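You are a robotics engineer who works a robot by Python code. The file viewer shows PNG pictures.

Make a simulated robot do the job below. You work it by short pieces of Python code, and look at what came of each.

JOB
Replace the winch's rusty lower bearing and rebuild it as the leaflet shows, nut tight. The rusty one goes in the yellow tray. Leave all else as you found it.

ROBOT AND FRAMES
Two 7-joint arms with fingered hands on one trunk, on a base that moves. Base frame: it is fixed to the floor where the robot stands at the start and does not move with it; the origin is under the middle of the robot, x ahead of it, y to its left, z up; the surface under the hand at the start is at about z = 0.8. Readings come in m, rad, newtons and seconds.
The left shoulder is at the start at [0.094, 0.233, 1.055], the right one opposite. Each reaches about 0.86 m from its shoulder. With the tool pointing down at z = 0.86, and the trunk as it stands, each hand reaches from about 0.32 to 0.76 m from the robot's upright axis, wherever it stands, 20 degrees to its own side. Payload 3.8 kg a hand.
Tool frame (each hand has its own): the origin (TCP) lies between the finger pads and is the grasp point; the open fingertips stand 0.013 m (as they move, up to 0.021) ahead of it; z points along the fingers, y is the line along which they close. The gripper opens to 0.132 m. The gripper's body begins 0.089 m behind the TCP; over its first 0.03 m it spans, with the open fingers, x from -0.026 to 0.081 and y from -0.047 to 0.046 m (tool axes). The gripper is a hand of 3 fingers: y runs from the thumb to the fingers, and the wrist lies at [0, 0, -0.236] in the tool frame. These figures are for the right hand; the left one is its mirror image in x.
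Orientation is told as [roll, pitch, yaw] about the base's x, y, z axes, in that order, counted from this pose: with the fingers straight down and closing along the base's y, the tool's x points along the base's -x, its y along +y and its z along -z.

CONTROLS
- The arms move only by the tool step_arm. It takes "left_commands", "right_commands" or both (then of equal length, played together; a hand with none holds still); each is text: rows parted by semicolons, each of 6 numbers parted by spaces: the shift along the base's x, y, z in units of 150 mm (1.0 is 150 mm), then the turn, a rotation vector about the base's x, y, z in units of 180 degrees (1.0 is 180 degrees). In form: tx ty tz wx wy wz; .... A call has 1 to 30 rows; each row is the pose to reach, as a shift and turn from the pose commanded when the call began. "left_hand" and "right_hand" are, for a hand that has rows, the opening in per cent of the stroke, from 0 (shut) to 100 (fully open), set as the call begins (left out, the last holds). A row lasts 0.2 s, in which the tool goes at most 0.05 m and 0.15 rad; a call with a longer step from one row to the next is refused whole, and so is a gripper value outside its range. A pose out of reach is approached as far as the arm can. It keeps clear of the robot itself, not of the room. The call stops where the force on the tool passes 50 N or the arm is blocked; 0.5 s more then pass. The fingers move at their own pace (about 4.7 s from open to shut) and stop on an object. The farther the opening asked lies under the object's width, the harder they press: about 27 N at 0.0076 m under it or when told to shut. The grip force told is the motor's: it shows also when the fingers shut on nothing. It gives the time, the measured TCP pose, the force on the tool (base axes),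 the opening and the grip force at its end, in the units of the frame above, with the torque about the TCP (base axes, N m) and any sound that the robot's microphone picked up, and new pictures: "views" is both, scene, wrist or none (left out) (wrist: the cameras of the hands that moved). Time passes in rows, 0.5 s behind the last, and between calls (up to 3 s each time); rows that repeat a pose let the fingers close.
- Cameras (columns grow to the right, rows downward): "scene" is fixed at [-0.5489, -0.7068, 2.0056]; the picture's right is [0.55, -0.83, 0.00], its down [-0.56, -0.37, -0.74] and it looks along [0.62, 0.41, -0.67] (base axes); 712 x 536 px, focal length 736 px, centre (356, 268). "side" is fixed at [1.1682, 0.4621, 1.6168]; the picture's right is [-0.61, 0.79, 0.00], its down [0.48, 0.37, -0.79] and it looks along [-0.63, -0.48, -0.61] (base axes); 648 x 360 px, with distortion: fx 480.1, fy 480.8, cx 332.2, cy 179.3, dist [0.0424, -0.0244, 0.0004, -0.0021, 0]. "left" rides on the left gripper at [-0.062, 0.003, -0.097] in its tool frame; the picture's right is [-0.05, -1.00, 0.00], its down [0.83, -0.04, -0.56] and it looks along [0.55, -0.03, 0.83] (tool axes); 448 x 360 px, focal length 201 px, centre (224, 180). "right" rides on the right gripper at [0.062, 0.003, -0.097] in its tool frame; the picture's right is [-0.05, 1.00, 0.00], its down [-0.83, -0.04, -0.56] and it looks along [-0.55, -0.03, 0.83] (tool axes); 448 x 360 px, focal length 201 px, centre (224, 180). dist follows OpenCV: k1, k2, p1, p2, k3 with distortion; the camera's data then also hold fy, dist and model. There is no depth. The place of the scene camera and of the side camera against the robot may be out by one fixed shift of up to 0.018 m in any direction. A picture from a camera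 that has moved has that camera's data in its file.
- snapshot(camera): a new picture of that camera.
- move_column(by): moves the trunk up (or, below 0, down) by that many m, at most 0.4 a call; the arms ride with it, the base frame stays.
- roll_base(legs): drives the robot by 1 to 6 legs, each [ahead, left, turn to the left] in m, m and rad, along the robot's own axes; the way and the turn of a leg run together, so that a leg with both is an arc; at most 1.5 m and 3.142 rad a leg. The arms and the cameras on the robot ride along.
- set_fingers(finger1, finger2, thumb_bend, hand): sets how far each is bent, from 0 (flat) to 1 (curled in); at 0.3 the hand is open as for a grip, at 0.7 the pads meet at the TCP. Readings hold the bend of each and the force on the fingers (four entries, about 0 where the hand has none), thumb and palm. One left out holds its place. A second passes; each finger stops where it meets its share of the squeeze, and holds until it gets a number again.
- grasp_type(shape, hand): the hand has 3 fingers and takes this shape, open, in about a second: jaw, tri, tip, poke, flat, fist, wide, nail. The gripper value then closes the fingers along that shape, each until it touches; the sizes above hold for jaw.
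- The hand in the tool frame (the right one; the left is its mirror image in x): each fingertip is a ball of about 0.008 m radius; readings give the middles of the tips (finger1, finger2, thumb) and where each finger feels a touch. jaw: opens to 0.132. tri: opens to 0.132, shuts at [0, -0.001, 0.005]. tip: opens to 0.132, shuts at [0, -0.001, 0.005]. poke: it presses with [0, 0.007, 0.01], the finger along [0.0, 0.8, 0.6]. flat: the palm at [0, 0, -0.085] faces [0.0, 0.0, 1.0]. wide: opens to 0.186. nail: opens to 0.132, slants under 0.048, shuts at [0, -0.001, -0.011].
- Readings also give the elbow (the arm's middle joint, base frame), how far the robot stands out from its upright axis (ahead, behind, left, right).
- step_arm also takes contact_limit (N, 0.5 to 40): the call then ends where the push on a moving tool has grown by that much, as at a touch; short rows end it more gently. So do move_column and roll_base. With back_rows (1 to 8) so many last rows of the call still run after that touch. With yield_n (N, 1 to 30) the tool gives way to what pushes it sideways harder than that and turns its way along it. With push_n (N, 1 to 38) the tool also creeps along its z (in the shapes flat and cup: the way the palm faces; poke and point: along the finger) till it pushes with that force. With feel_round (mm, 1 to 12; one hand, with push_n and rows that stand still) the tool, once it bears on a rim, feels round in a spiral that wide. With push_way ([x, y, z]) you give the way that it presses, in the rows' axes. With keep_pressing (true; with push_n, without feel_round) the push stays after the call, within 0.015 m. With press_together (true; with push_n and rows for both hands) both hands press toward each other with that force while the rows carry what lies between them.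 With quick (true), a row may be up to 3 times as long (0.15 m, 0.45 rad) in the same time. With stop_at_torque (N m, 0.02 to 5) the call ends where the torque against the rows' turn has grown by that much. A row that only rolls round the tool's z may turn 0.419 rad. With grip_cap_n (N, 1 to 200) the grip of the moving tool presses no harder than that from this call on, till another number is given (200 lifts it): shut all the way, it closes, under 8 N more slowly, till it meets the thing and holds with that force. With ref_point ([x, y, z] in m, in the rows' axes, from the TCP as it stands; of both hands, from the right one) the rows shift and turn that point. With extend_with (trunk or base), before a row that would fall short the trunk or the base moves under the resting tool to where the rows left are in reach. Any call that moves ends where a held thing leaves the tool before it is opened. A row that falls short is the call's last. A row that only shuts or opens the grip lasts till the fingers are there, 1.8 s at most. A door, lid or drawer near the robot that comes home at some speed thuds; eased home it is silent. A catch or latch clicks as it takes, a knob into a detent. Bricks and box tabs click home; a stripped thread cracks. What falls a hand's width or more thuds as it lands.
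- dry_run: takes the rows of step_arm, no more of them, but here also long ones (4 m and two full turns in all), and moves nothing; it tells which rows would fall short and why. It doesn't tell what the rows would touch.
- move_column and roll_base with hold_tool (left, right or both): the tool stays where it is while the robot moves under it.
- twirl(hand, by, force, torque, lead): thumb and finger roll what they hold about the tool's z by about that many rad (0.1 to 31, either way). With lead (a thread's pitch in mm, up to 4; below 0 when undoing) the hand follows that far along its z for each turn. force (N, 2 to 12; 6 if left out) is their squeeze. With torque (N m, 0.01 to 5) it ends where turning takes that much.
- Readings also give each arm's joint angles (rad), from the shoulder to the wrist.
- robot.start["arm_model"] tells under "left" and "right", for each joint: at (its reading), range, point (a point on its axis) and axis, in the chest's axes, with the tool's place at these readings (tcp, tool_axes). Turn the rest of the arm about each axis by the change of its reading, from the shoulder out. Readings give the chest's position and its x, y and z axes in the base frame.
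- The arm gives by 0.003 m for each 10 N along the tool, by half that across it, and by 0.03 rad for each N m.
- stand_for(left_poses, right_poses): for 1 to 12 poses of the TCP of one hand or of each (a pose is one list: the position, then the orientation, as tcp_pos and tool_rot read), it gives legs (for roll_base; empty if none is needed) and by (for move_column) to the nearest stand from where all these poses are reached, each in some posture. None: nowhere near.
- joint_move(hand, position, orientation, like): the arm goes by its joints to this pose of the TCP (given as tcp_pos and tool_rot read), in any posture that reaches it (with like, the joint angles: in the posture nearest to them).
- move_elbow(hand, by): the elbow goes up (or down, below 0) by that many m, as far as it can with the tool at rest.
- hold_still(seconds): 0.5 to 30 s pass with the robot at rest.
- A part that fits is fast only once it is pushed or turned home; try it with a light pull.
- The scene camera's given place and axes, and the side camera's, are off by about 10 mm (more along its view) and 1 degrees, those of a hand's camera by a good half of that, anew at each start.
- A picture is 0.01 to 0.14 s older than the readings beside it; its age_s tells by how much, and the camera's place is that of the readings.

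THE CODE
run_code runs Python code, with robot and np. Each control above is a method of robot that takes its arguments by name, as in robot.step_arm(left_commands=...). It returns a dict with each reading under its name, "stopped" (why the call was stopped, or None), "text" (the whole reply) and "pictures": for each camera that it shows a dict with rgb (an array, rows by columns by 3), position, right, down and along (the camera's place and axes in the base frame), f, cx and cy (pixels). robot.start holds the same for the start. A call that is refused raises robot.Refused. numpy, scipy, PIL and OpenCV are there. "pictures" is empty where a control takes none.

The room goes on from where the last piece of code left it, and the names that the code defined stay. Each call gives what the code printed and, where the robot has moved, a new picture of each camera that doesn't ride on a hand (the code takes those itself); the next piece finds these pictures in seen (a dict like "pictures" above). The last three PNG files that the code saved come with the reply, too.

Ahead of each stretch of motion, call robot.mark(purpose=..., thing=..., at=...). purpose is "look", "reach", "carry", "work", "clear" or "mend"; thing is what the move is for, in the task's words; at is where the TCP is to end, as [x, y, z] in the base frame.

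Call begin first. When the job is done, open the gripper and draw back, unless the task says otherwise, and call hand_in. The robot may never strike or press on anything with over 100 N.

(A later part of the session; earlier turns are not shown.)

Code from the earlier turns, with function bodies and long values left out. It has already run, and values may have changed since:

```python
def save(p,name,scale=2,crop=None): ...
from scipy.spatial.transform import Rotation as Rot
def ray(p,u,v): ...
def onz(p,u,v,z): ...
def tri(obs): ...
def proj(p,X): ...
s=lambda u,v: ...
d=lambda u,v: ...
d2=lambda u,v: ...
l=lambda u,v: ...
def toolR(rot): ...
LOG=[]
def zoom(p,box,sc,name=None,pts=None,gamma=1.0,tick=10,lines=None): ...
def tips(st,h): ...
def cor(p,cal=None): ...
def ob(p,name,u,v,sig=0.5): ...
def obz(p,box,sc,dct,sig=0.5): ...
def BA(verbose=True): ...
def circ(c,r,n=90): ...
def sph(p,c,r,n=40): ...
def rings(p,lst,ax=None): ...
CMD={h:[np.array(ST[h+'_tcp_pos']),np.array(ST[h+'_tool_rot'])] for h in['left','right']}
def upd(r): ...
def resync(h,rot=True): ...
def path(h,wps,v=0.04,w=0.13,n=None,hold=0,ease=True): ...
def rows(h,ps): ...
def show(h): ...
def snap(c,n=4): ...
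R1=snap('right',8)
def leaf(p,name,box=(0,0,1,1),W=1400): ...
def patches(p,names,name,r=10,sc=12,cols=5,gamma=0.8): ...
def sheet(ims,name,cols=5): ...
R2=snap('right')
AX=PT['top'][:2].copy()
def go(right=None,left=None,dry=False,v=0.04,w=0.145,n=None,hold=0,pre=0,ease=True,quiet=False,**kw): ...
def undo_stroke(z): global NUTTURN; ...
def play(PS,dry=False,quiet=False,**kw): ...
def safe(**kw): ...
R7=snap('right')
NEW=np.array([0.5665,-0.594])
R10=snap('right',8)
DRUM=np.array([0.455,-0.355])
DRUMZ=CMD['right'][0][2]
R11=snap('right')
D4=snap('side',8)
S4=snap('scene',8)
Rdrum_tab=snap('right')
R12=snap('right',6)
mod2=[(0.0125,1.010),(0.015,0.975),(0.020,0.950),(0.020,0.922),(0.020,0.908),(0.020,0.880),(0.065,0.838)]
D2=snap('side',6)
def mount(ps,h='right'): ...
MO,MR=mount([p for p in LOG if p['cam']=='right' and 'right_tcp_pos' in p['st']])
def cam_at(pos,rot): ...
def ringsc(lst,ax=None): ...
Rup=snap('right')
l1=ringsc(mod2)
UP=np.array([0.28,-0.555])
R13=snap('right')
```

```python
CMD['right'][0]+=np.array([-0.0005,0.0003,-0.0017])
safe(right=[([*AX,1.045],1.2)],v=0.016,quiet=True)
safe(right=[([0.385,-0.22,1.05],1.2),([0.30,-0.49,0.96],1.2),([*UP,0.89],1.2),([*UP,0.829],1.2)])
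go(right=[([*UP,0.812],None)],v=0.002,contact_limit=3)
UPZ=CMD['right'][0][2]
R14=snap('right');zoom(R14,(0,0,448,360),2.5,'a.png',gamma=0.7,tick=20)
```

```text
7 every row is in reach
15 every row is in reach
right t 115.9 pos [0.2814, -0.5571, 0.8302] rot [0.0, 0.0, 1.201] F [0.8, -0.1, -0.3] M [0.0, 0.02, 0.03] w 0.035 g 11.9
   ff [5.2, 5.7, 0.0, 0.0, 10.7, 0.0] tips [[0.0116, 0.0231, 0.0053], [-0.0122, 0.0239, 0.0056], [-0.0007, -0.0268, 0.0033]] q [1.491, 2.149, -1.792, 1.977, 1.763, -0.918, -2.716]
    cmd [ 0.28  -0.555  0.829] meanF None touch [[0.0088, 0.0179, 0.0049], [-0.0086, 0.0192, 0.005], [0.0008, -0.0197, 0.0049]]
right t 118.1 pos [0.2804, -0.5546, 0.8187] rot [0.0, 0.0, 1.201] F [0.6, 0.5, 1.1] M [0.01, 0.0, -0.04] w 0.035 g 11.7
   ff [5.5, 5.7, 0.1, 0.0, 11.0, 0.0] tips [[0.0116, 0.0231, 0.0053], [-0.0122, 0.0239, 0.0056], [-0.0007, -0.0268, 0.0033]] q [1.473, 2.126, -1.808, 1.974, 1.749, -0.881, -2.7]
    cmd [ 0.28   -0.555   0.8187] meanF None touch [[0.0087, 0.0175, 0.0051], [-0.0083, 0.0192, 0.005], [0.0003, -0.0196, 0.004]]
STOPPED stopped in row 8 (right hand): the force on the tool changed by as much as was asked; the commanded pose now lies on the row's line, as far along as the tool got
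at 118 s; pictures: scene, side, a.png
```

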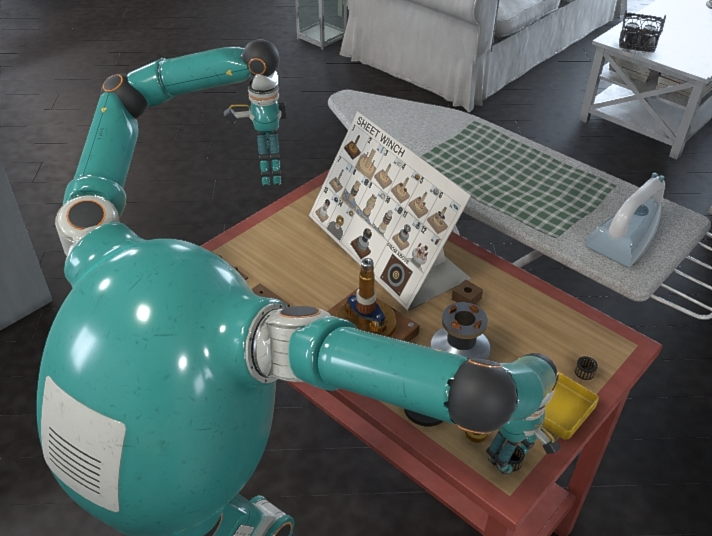

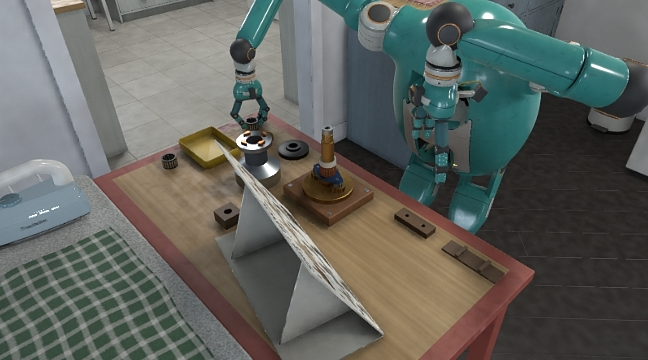

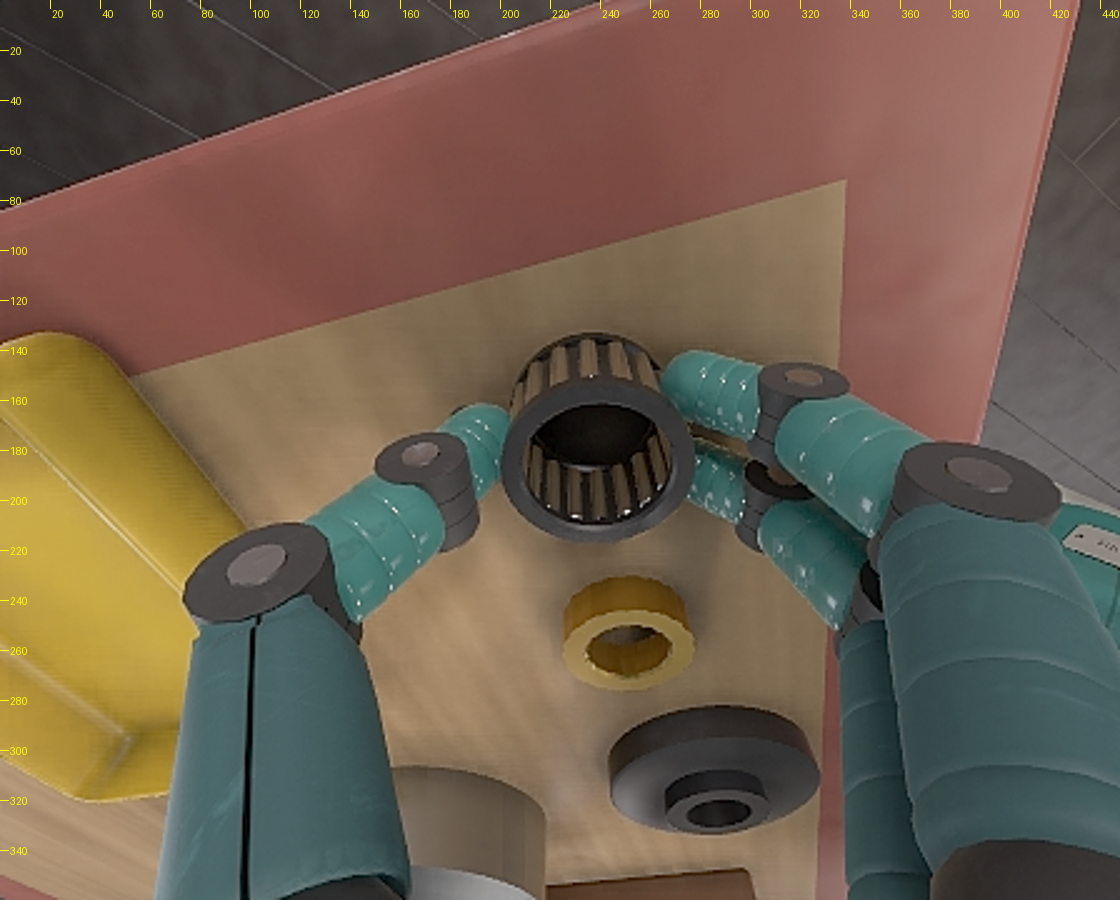

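```python
TH=0.54
def tp(xy,z,yaw,th=TH):
    e=np.array([0,-th,yaw]);return (np.array([xy[0],xy[1],z])-toolR(e)@np.array([0,0,0.0048]),e)
TRAY=np.array([0.448,-0.548])
for ph in [1.2,0.9,0.6]:
    dvec=np.array([np.cos(ph),np.sin(ph)])
    go(right=[([*UP,0.87],1.2),tp([0.31,-0.38],0.975,1.2,0.3),tp(AX-0.06*dvec,0.97,ph),tp(AX,0.93,ph),tp(AX,0.8955,ph),tp(AX,1.04,ph),tp(TRAY,0.99,0.3),tp(TRAY,0.82,0.3),tp(TRAY,0.88,0.3),tp(NEW,0.87,0.2),tp(NEW,0.815,0.2)],v=0.06,w=0.2,dry=True)
```

```text
27 every row is in reach
27 every row is in reach
27 right hand would fall short: row 8, 9 (row 8: joint 2, 4 at its end (1 is at the shoulder); short by 0.06 m and 0.192 rad; another posture of the arm reaches the last pose; with extend_with the robot looks for a place from which the rows are in reach)
right fingertips at the last pose, as now bent (base frame): [[0.552, -0.574, 0.809], [0.572, -0.569, 0.821], [0.572, -0.621, 0.816]]
at 118 s; pictures: scene, side
```

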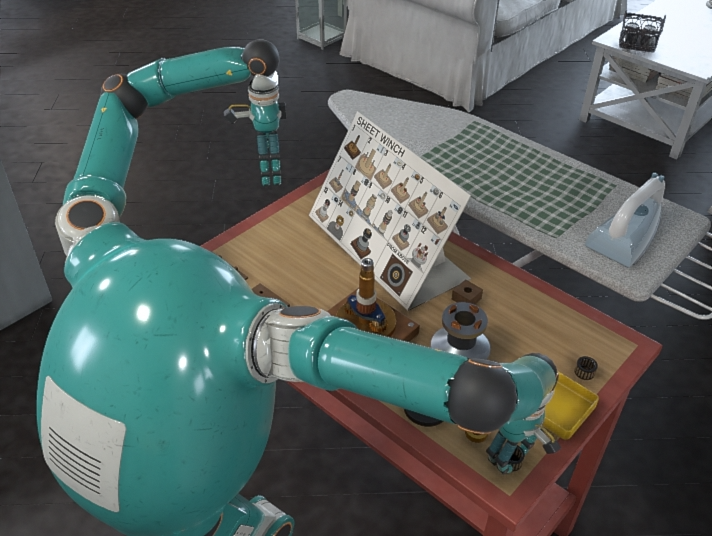

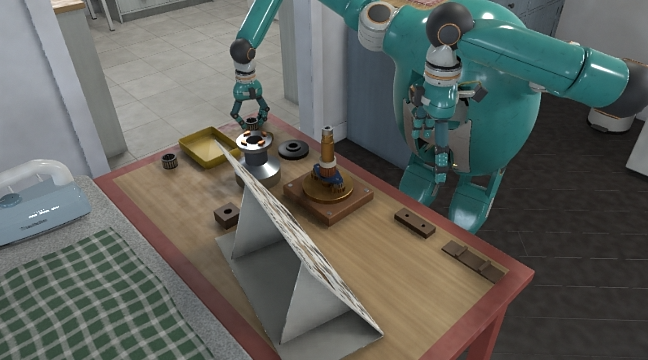

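```python
ph=1.2;dvec=np.array([np.cos(ph),np.sin(ph)])
robot.mark(purpose='clear',thing='upper bearing',at=[*UP,0.87])
go(right=[(None,None)],right_hand=43,quiet=True)
Rup_tab=snap('right')
robot.mark(purpose='reach',thing='rusty lower bearing',at=list(tp(AX,0.8955,ph)[0]))
safe(right=[([*UP,0.87],1.2),tp([0.31,-0.38],0.98,1.2,0.3),tp(AX-0.075*dvec,0.975,ph),tp(AX,0.935,ph),tp(AX,0.92,ph)],v=0.035)
go(right=[tp(AX,0.8955,ph)],v=0.005,contact_limit=4)
R15=snap('right',6);zoom(R15,(130,90,340,360),4,'a.png',gamma=0.7,tick=20,lines=ringsc(mod2))
D2=snap('side',6);zoom(D2,(275,100,385,230),8,'b.png',gamma=.7)
```

```text
17 every row is in reach
right t 123.0 pos [0.4063, -0.1524, 0.9249] rot [-0.004, -0.538, 1.2] F [0.1, 0.4, 0.3] M [0.01, -0.01, 0.02] w 0.0562 g 0.0
   ff [0.1, 0.1, 0.0, 0.0, 0.1, 0.0] tips [[0.0126, 0.0366, 0.0053], [-0.0123, 0.035, 0.0049], [0.0001, -0.038, 0.0044]] q [1.703, 1.573, -1.422, 2.344, 1.648, -0.785, -1.635]
    cmd [ 0.4051 -0.1507  0.9241] meanF None touch None
right t 124.5 pos [0.4064, -0.1516, 0.8996] rot [-0.004, -0.538, 1.2] F [0.1, 0.4, -0.4] M [-0.03, -0.01, -0.01] w 0.0562 g 0.1
   ff [0.0, 0.0, 0.0, 0.1, 0.0, 0.0] tips [[0.0126, 0.0366, 0.0053], [-0.0123, 0.035, 0.0049], [0.0001, -0.038, 0.0044]] q [1.649, 1.545, -1.445, 2.337, 1.562, -0.745, -1.609]
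    cmd [ 0.4051 -0.1507  0.8996] meanF None touch None
at 125 s; pictures: scene, side, a.png, b.png
```

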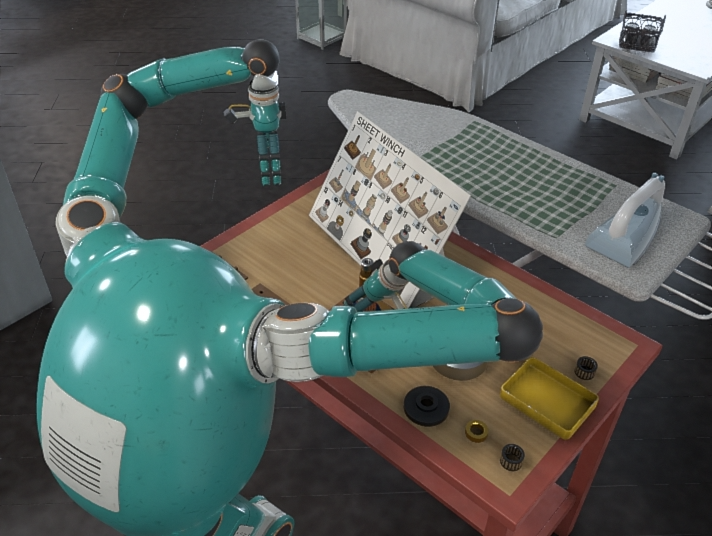

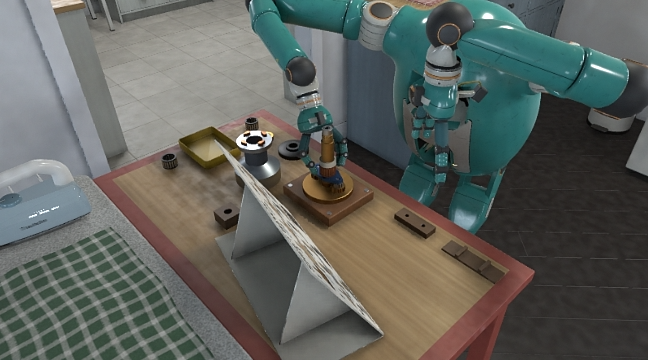

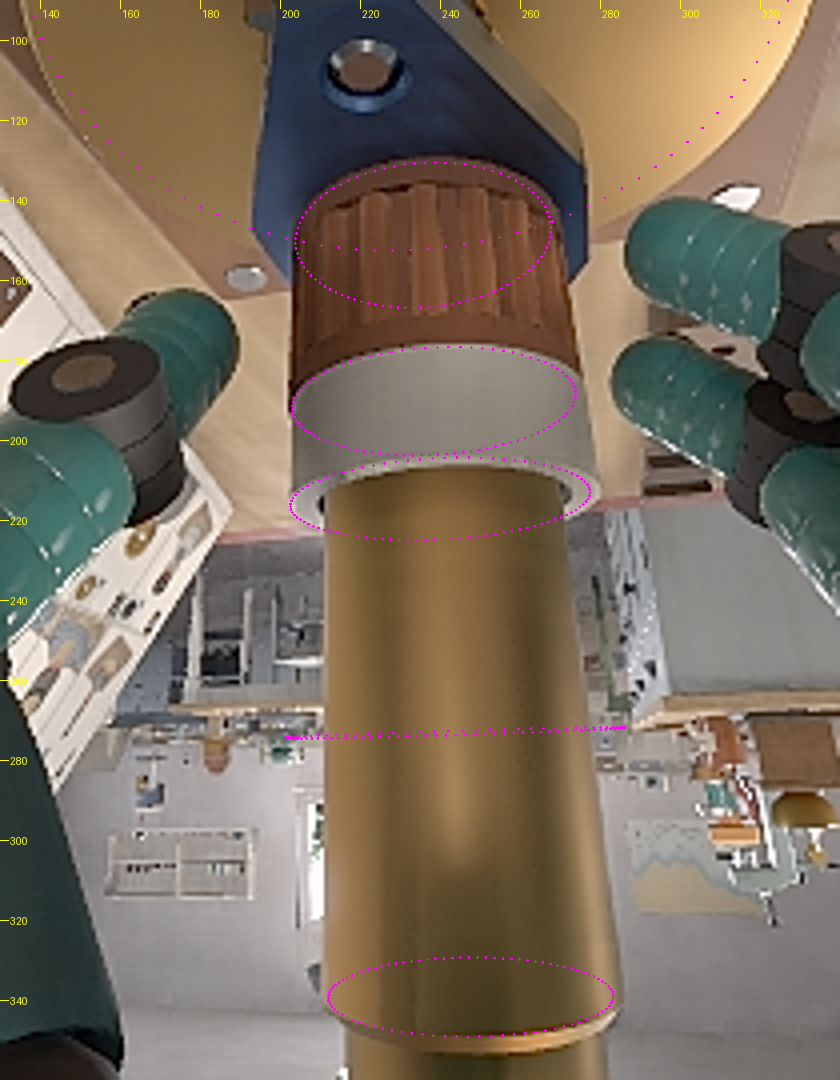

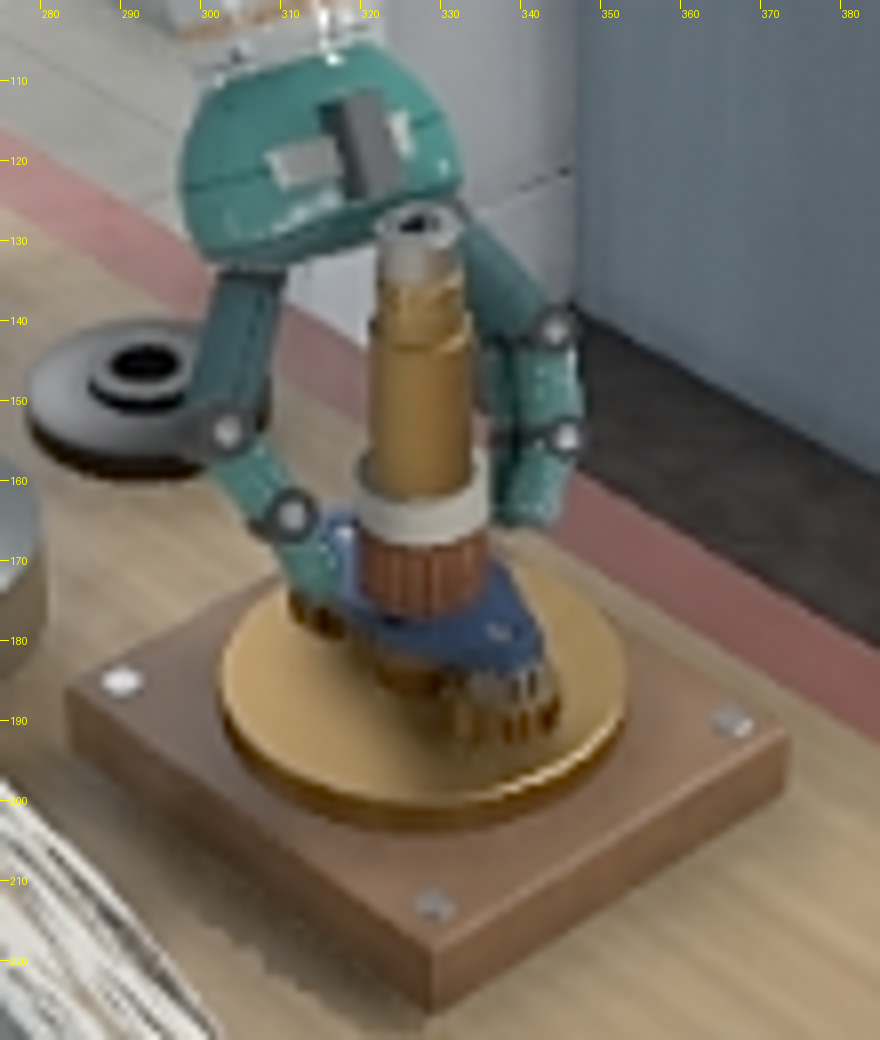

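```python
CMD['right'][0]+=np.array([0.0006,-0.0003,0])
go(right=[tp(AX,0.8955,ph)],right_hand=0,grip_cap_n=12,hold=5)
Rrust=snap('right')
robot.mark(purpose='carry',thing='rusty lower bearing',at=list(tp(TRAY,0.819,0.3)[0]))
go(right=[tp(AX,0.92,ph)],v=0.005,contact_limit=8,hold=2)
R16=snap('right');sheet([zoom(Rrust,(150,70,330,300),4,gamma=0.7,tick=20),zoom(R16,(150,70,330,300),4,gamma=0.7,tick=20)],'a.png')
```

```text
right t 126.9 pos [0.4051, -0.1498, 0.8998] rot [-0.004, -0.538, 1.2] F [2.0, -0.5, -0.3] M [-0.02, -0.01, -0.01] w 0.0352 g 12.3
   ff [4.3, 5.2, 0.0, 0.1, 11.5, 0.0] tips [[0.013, 0.0252, 0.0052], [-0.0115, 0.0253, 0.0049], [-0.0003, -0.0262, 0.0052]] q [1.648, 1.541, -1.447, 2.339, 1.555, -0.745, -1.602]
    cmd [ 0.4051 -0.1507  0.8996] meanF [1.77, -0.84, 0.09] touch [[0.0095, 0.0203, 0.0059], [-0.0107, 0.0202, 0.0039], [0.0003, -0.0197, 0.004]]
right t 128.7 pos [0.4056, -0.1525, 0.9241] rot [-0.006, -0.538, 1.2] F [4.0, 0.3, -2.7] M [0.02, 0.04, 0.01] w 0.0349 g 11.8
   ff [3.8, 5.2, 0.0, 0.0, 12.2, 0.0] tips [[0.013, 0.0252, 0.0052], [-0.0115, 0.0253, 0.0049], [-0.0003, -0.0262, 0.0052]] q [1.689, 1.571, -1.407, 2.349, 1.637, -0.791, -1.625]
    cmd [ 0.4051 -0.1507  0.9241] meanF [3.38, 0.31, -1.95] touch [[0.0093, 0.0188, 0.0054], [-0.011, 0.0202, 0.0039], [-0.0003, -0.0198, 0.004]]
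at 129 s; pictures: scene, side, a.png
```

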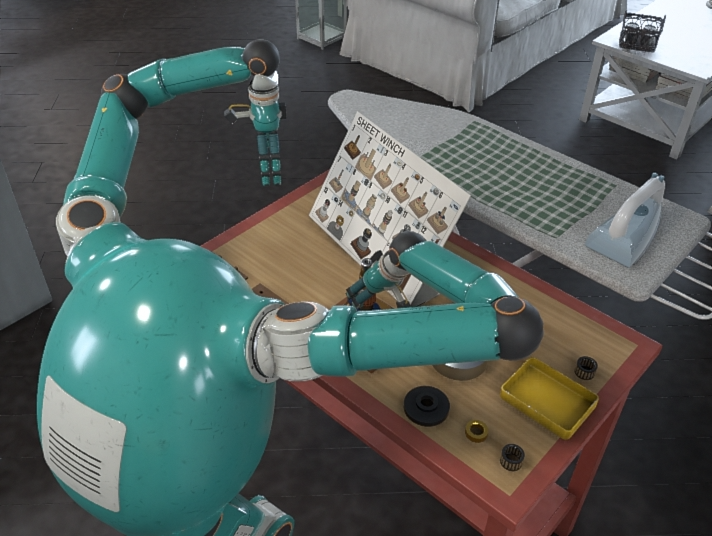

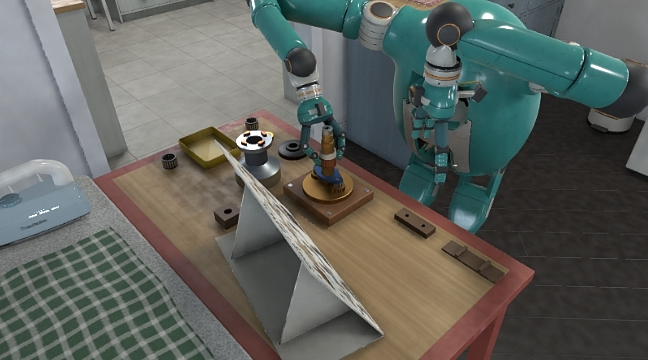

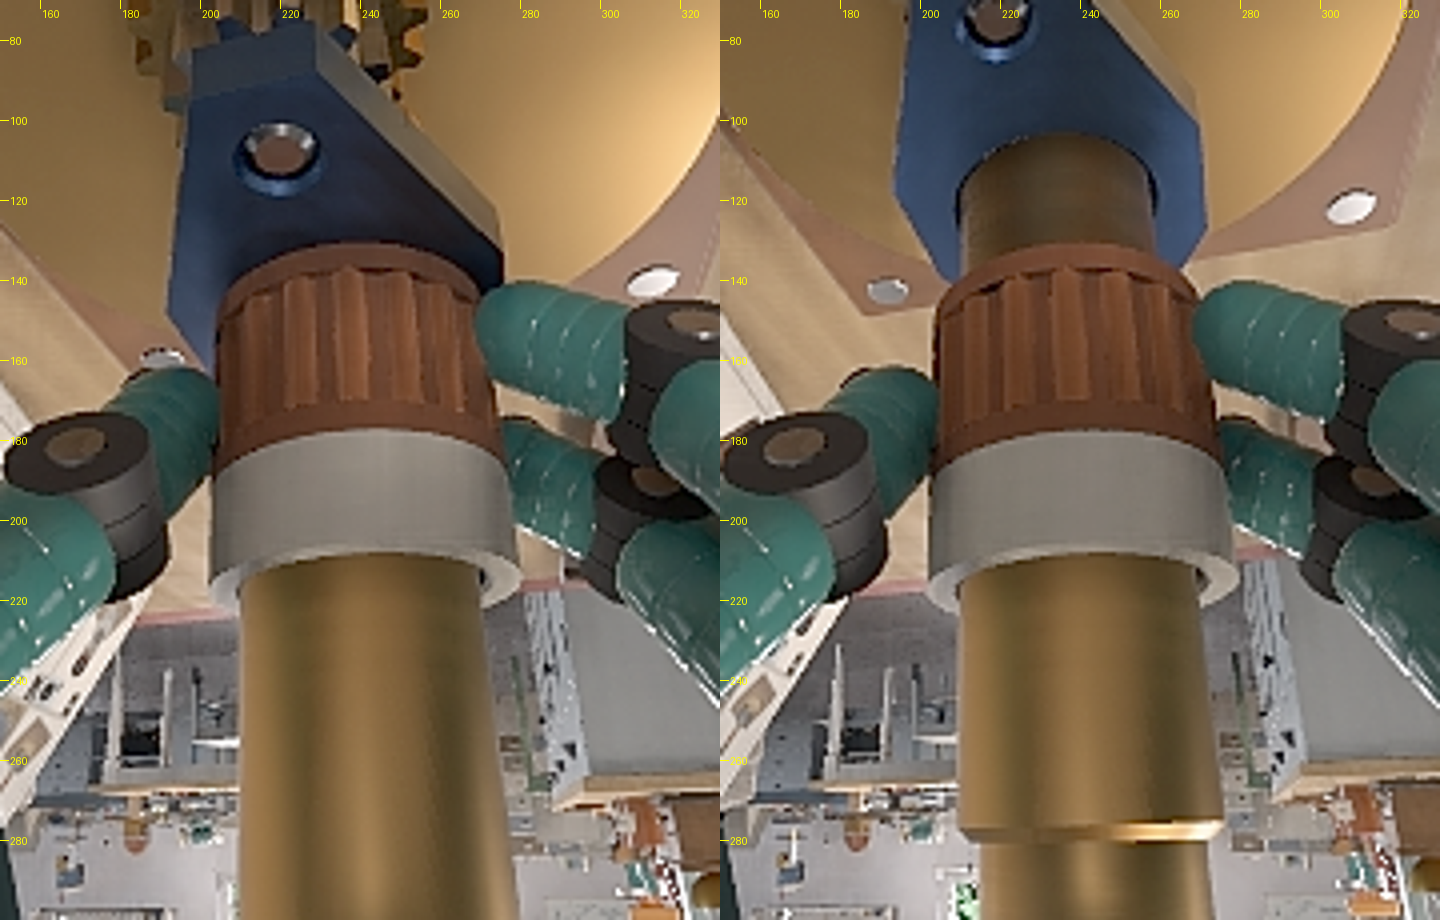

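```python
CMD['right'][0]+=np.array([-0.0007,0,0])
safe(right=[tp(AX,0.925,ph),tp(AX,1.042,ph)],v=0.01)
R16=snap('right')
safe(right=[tp([0.415,-0.25],1.045,1.0),tp([0.44,-0.49],0.99,0.45),tp(TRAY,0.92,0.3),tp(TRAY,0.831,0.3)],v=0.025,w=0.08)
go(right=[tp(TRAY,0.812,0.3)],v=0.002,contact_limit=3)
R17=snap('right');sheet([zoom(R16,(150,70,330,300),3,gamma=0.7,tick=20),zoom(R17,(0,0,448,360),2,gamma=0.7,tick=20)],'a.png')
```

```text
14 every row is in reach
right t 132.0 pos [0.4068, -0.1513, 1.0472] rot [-0.006, -0.538, 1.2] F [0.8, -0.3, -1.2] M [0.01, -0.04, 0.01] w 0.0348 g 11.4
   ff [4.7, 5.9, 0.0, 0.0, 10.7, 0.0] tips [[0.013, 0.0252, 0.0052], [-0.0115, 0.0253, 0.0049], [-0.0003, -0.0262, 0.0052]] q [1.92, 1.634, -1.241, 2.278, 2.0, -1.045, -1.693]
    cmd [ 0.4051 -0.1507  1.0461] meanF None touch [[0.01, 0.0199, 0.0057], [-0.0096, 0.0203, 0.0041], [-0.0004, -0.0203, 0.0045]]
23 every row is in reach
right t 137.0 pos [0.4463, -0.5492, 0.835] rot [-0.006, -0.54, 0.301] F [0.2, -0.2, -1.6] M [0.0, -0.03, -0.04] w 0.0348 g 11.8
   ff [5.0, 5.6, 0.1, 0.0, 10.8, 0.1] tips [[0.013, 0.0252, 0.0052], [-0.0115, 0.0253, 0.0049], [-0.0003, -0.0262, 0.0052]] q [1.492, 1.96, -1.827, 1.735, 2.271, -0.403, -2.246]
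    cmd [ 0.4456 -0.5487  0.8351] meanF None touch [[0.0095, 0.0206, 0.0063], [-0.01, 0.0201, 0.0049], [0.0001, -0.0198, 0.0032]]
right t 139.3 pos [0.4465, -0.5485, 0.8231] rot [-0.004, -0.54, 0.301] F [-0.7, -0.1, 0.8] M [0.01, 0.02, 0.0] w 0.035 g 12.0
   ff [5.8, 5.7, 0.1, 0.0, 10.9, 0.1] tips [[0.0111, 0.0252, 0.004], [-0.0115, 0.0253, 0.0049], [-0.0003, -0.0262, 0.0052]] q [1.475, 1.937, -1.84, 1.724, 2.3, -0.377, -2.276]
    cmd [ 0.4456 -0.5487  0.8231] meanF None touch [[0.0112, 0.0195, 0.0065], [-0.0099, 0.02, 0.0043], [0.0005, -0.0203, 0.0045]]
STOPPED stopped in row 9 (right hand): the force on the tool changed by as much as was asked; the commanded pose now lies on the row's line, as far along as the tool got
at 139 s; pictures: scene, side, a.png
```

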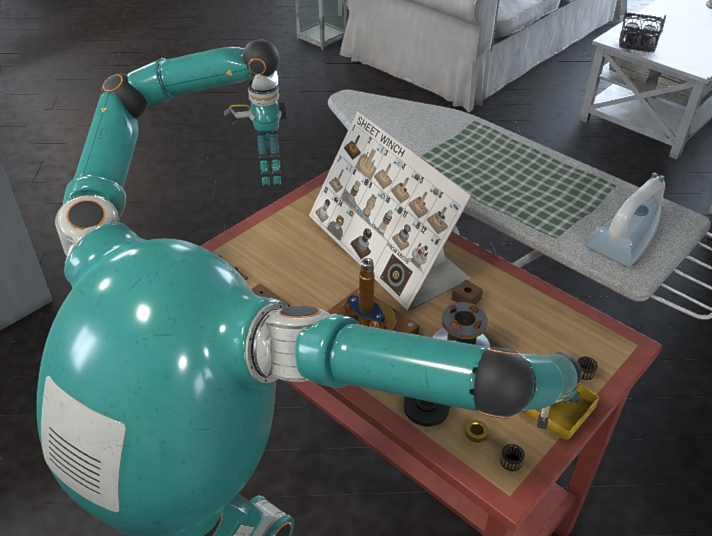

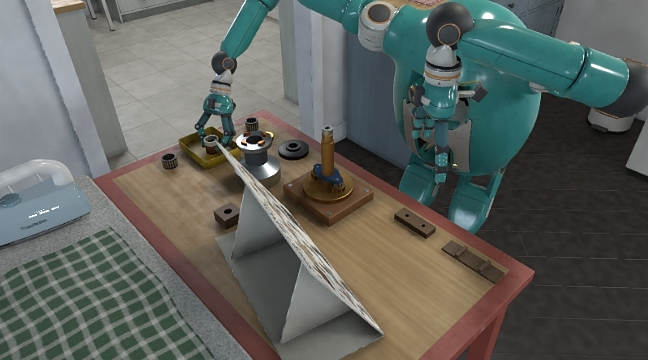

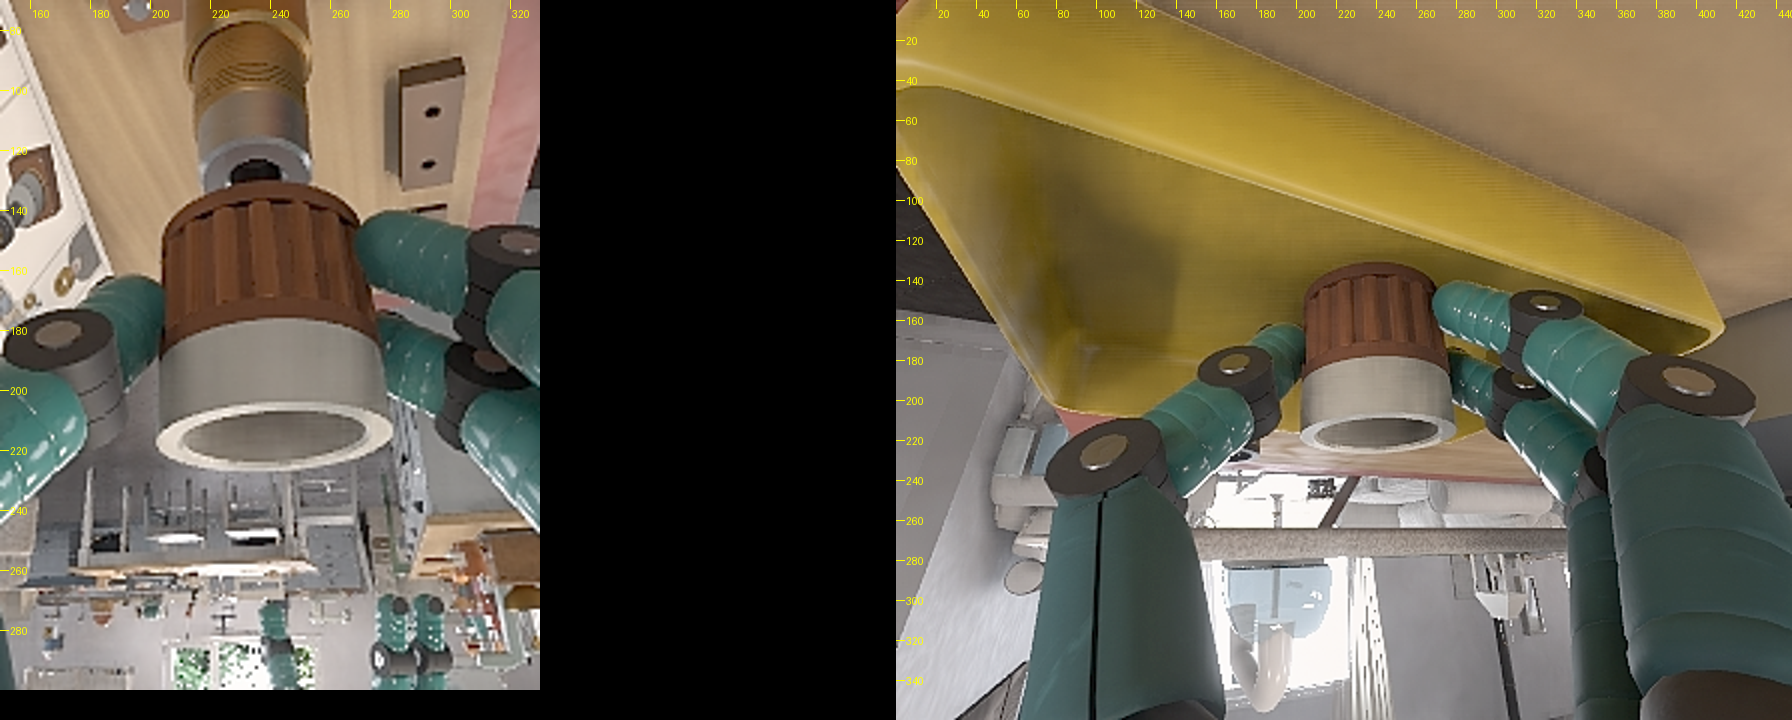

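```python
TRAYZ=CMD['right'][0][2]
robot.mark(purpose='clear',thing='rusty lower bearing',at=list(tp(TRAY,0.875,0.3)[0]))
go(right=[(None,None)],right_hand=44,quiet=True)
Rtray=snap('right');camtray=cam_at(*CMD['right'])
robot.mark(purpose='reach',thing='new bearing',at=list(tp(NEW,0.8165,0.3)[0]))
safe(right=[tp(TRAY,0.872,0.3),tp([0.48,-0.56],0.885,0.3),tp([0.55,-0.59],0.875,0.3),tp(NEW,0.85,0.3)],v=0.03)
R18=snap('right',6);cam18=cam_at(*CMD['right'])
sheet([zoom(R18,(170,70,300,200),6,gamma=0.7,lines=ringsc([(0.0207,0.80),(0.0207,0.828)],NEW)),zoom(Rtray,(170,110,300,240),6,gamma=0.7,lines=[proj(camtray,circ([*TRAY,z],0.0207)) for z in(0.8035,0.8315,0.8455)])],'a.png')
```

```text
8 every row is in reach
right t 142.6 pos [0.5659, -0.5937, 0.8548] rot [-0.001, -0.541, 0.301] F [0.6, -0.7, 0.6] M [0.01, -0.04, -0.01] w 0.0579 g 0.1
   ff [0.0, 0.0, 0.0, 0.0, 0.0, 0.0] tips [[0.0116, 0.0369, 0.0048], [-0.0121, 0.037, 0.005], [-0.0006, -0.038, 0.0041]] q [1.454, 1.628, -1.627, 1.136, 2.426, -0.716, -2.393]
    cmd [ 0.5641 -0.5947  0.8541] meanF None touch None
at 143 s; pictures: scene, side, a.png
```

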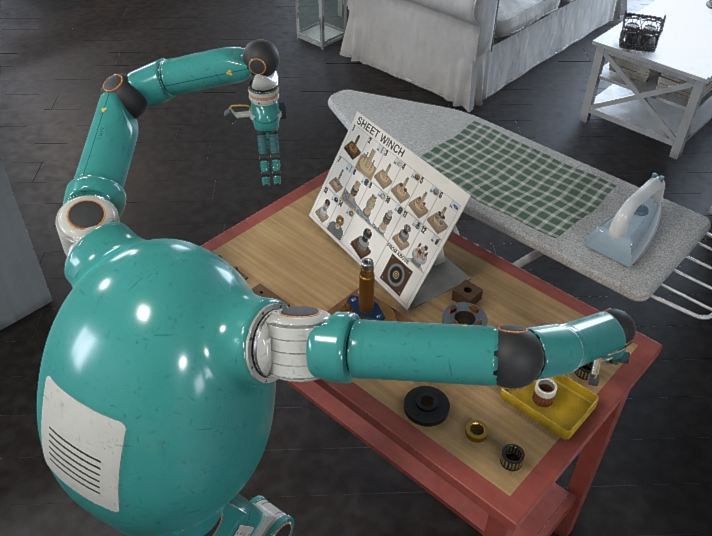

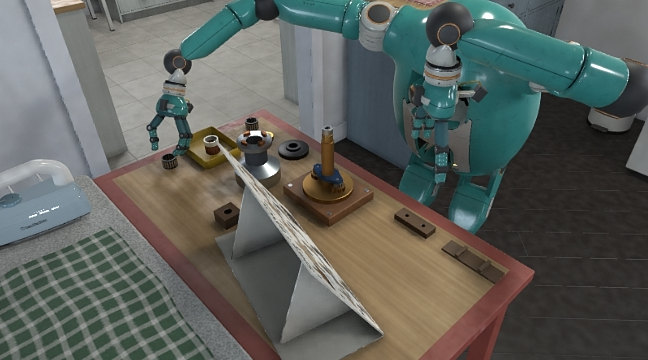

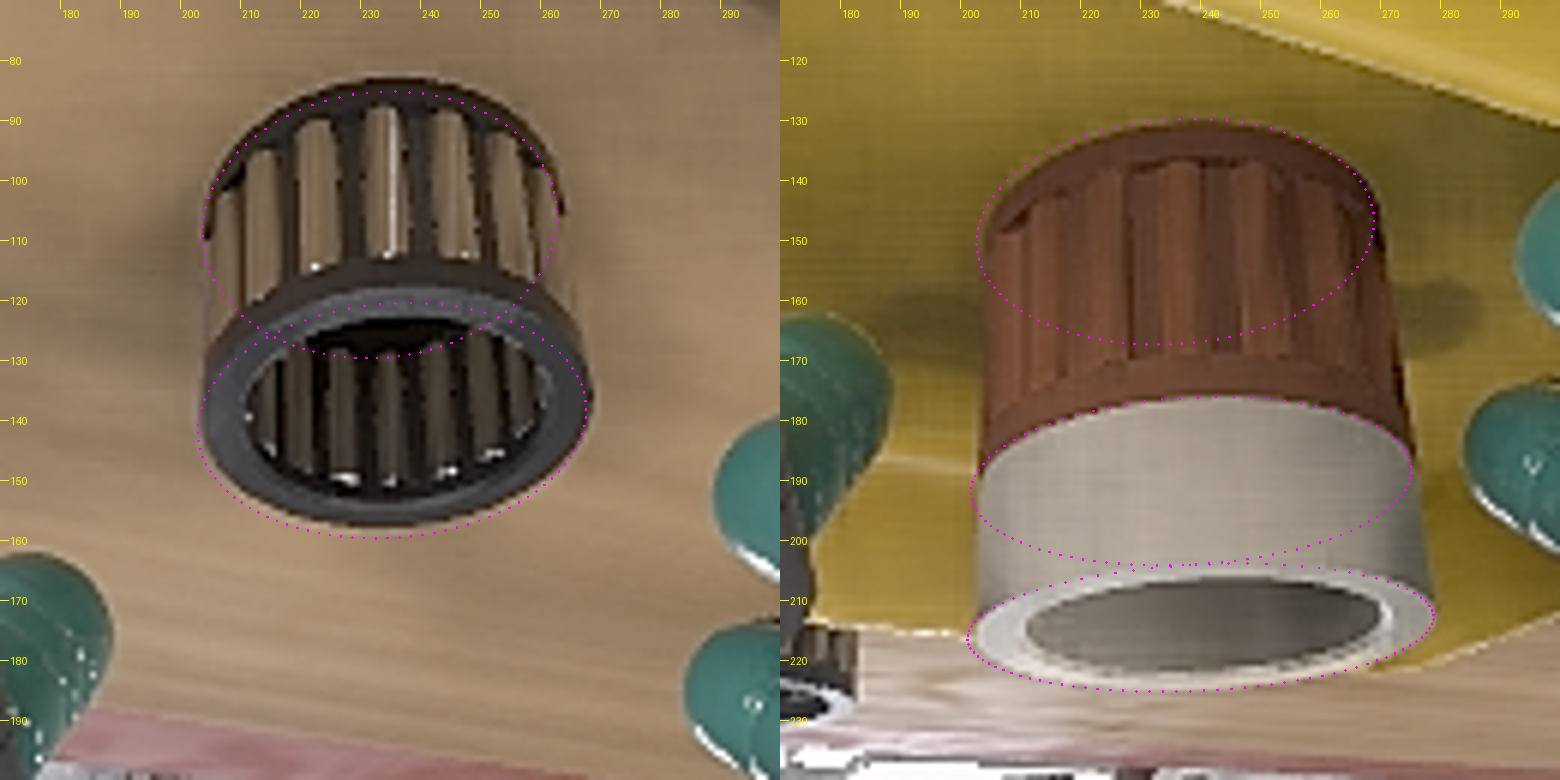

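```python
NEW=NEW-0.0018*np.array([np.cos(.3),np.sin(.3)])+0.0004*np.array([-np.sin(.3),np.cos(.3)])
go(right=[tp(NEW,0.84,0.3),tp(NEW,0.8162,0.3)],v=0.008)
R19=snap('right',6)
zoom(R19,(170,110,300,240),7,'a.png',gamma=0.7,lines=ringsc([(0.0205,0.80),(0.0205,0.828)],NEW))
```

```text
right t 144.1 pos [0.5616, -0.5953, 0.8204] rot [-0.001, -0.541, 0.3] F [0.4, 0.1, -1.1] M [-0.02, 0.01, 0.04] w 0.0579 g 0.1
   ff [0.0, 0.0, 0.0, 0.0, 0.1, 0.1] tips [[0.0116, 0.0369, 0.0048], [-0.0121, 0.037, 0.005], [-0.0006, -0.038, 0.0041]] q [1.393, 1.58, -1.651, 1.101, 2.512, -0.654, -2.473]
    cmd [ 0.5623 -0.5949  0.8203] meanF None touch None
at 144 s; pictures: scene, side, a.png
```

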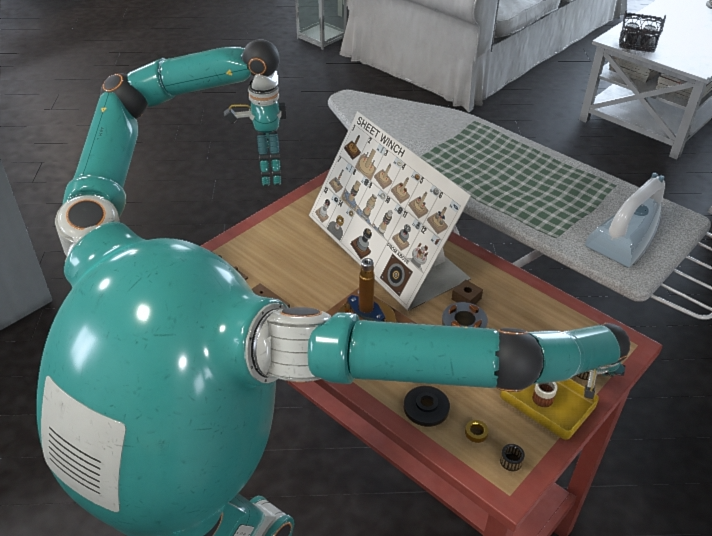

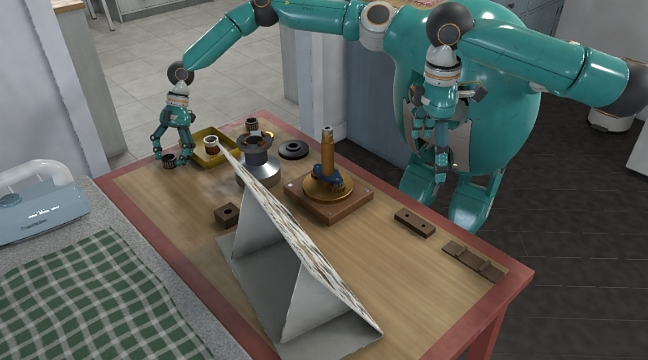

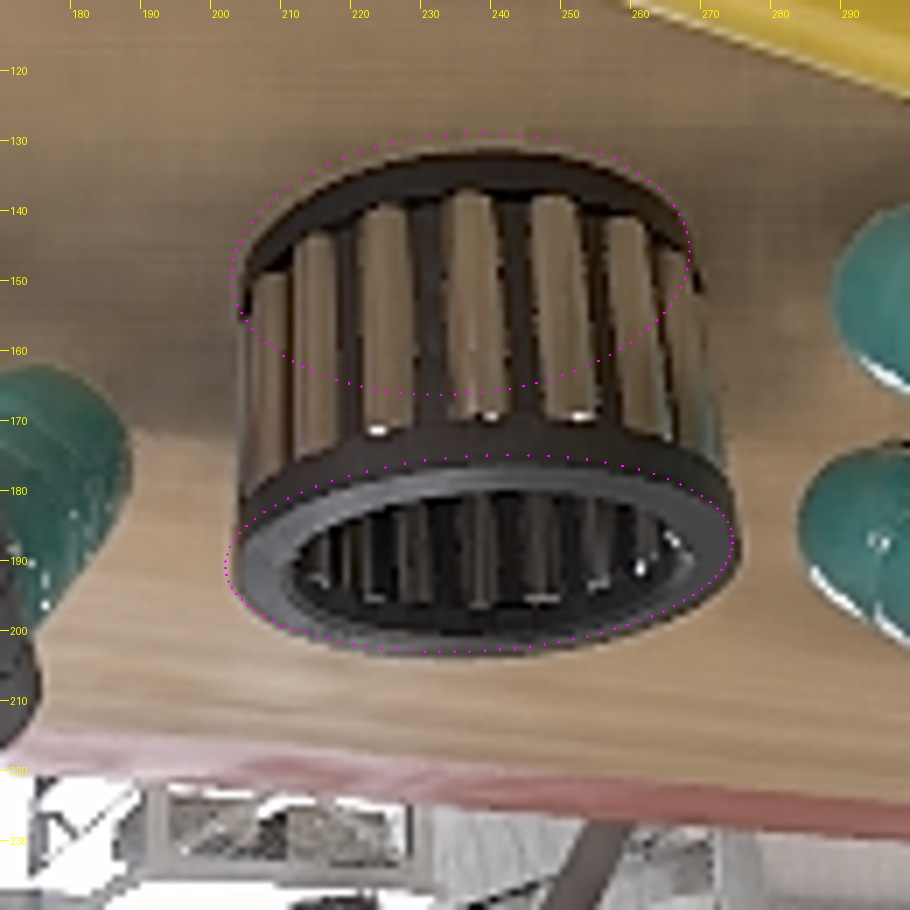

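```python
go(right=[(None,None)],right_hand=0,grip_cap_n=12,hold=1)
robot.mark(purpose='carry',thing='new bearing',at=list(tp(AX,0.8955,ph)[0]))
safe(right=[tp(NEW,0.88,0.3),tp([0.51,-0.5],0.99,0.5),tp([0.42,-0.24],1.05,1.05),tp(AX,1.048,ph),tp(AX,1.032,ph)],v=0.035)
R20=snap('right',6)
zg=1.032
sheet([zoom(R20,(170,70,300,240),6,gamma=0.7,lines=ringsc([(0.0205,zg-0.0155),(0.0205,zg+0.0125),(0.013,1.010),(0.016,0.974)])),zoom(R16,(170,70,300,240),6,gamma=0.7,lines=[proj(cam_at(*tp(AX,1.042,ph)),circ([*AX,z],r)) for r,z in [(0.0205,1.042-0.0155),(0.0205,1.042+0.0125),(0.013,1.010),(0.016,0.974)]])],'a.png')
```

```text
right t 145.9 pos [0.5615, -0.5953, 0.8206] rot [-0.001, -0.539, 0.301] F [0.4, 0.1, 0.1] M [-0.03, 0.02, 0.01] w 0.0344 g 12.3
   ff [5.0, 6.6, 0.0, 0.0, 11.8, 0.1] tips [[0.0117, 0.0248, 0.0044], [-0.0121, 0.0264, 0.0059], [0.0004, -0.0258, 0.0042]] q [1.393, 1.581, -1.651, 1.103, 2.512, -0.656, -2.473]
    cmd [ 0.5623 -0.5949  0.8203] meanF [0.09, -0.04, 0.02] touch [[0.009, 0.0199, 0.0062], [-0.0105, 0.0212, 0.0047], [0.0001, -0.0192, 0.0035]]
19 every row is in reach
right t 150.2 pos [0.4044, -0.152, 1.037] rot [-0.001, -0.538, 1.202] F [0.1, 0.3, -0.7] M [0.0, 0.0, 0.04] w 0.0344 g 12.1
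   ff [5.3, 6.4, 0.0, 0.0, 11.9, 0.0] tips [[0.0117, 0.0248, 0.0044], [-0.0121, 0.0264, 0.0059], [0.0004, -0.0258, 0.0042]] q [1.909, 1.635, -1.271, 2.29, 1.979, -1.018, -1.696]
    cmd [ 0.4051 -0.1507  1.0361] meanF None touch [[0.0096, 0.0202, 0.0062], [-0.0095, 0.02, 0.0055], [0.0003, -0.0187, 0.0047]]
at 150 s; pictures: scene, side, a.png
```

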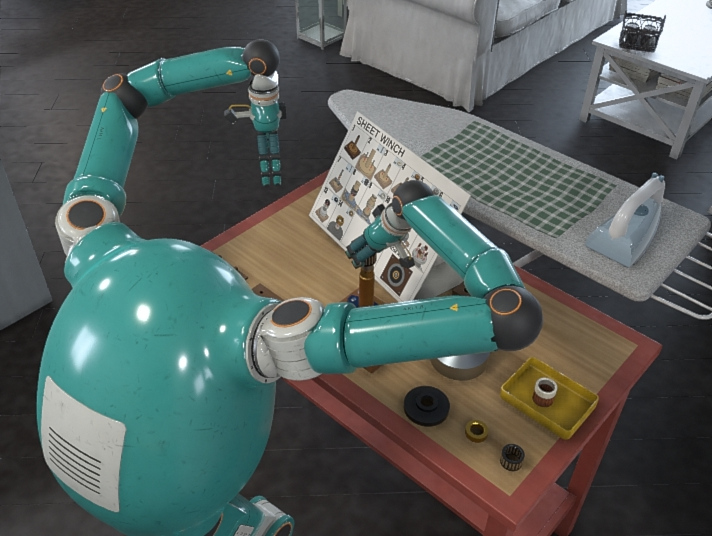

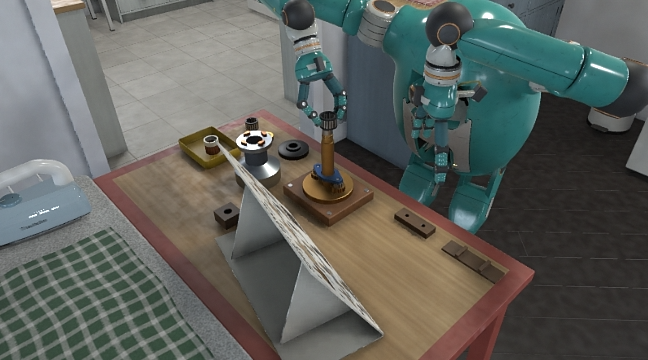

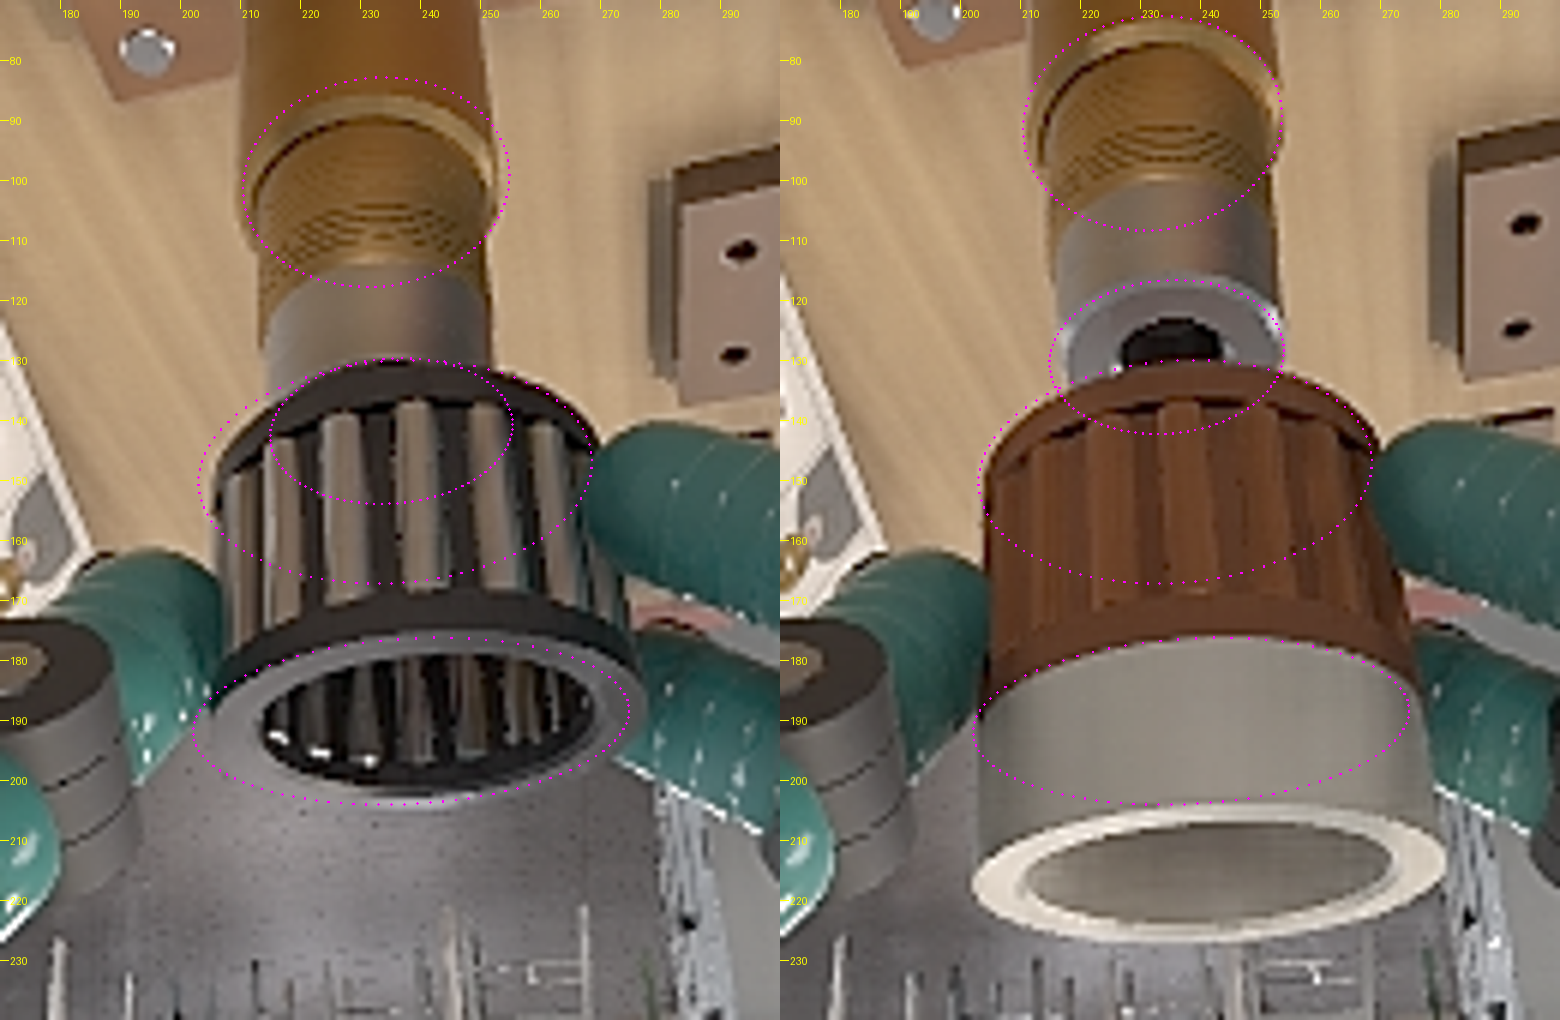

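```python
A2=AX+np.array([0.0024,-0.0001])
go(right=[tp(A2,1.028,ph),tp(A2,0.996,ph)],v=0.005,contact_limit=4)
R21=snap('right',6);zg=0.996
zoom(R21,(170,70,300,240),7,'a.png',gamma=0.7,lines=ringsc([(0.0205,zg-0.0155),(0.0205,zg+0.0125),(0.013,1.010),(0.016,0.974)]))
```

```text
right t 152.3 pos [0.4088, -0.1518, 1.0011] rot [-0.001, -0.538, 1.202] F [-0.6, -0.1, 0.1] M [-0.02, -0.05, 0.03] w 0.0334 g 12.2
   ff [5.0, 6.7, 0.0, 0.0, 11.5, 0.0] tips [[0.0124, 0.0241, 0.0045], [-0.0118, 0.0258, 0.0057], [0.0006, -0.0258, 0.0054]] q [1.831, 1.616, -1.306, 2.311, 1.883, -0.942, -1.688]
    cmd [ 0.4075 -0.1508  1.0001] meanF None touch [[0.0089, 0.0192, 0.0063], [-0.0102, 0.0216, 0.0049], [-0.0001, -0.0197, 0.0039]]
at 152 s; pictures: scene, side, a.png
```

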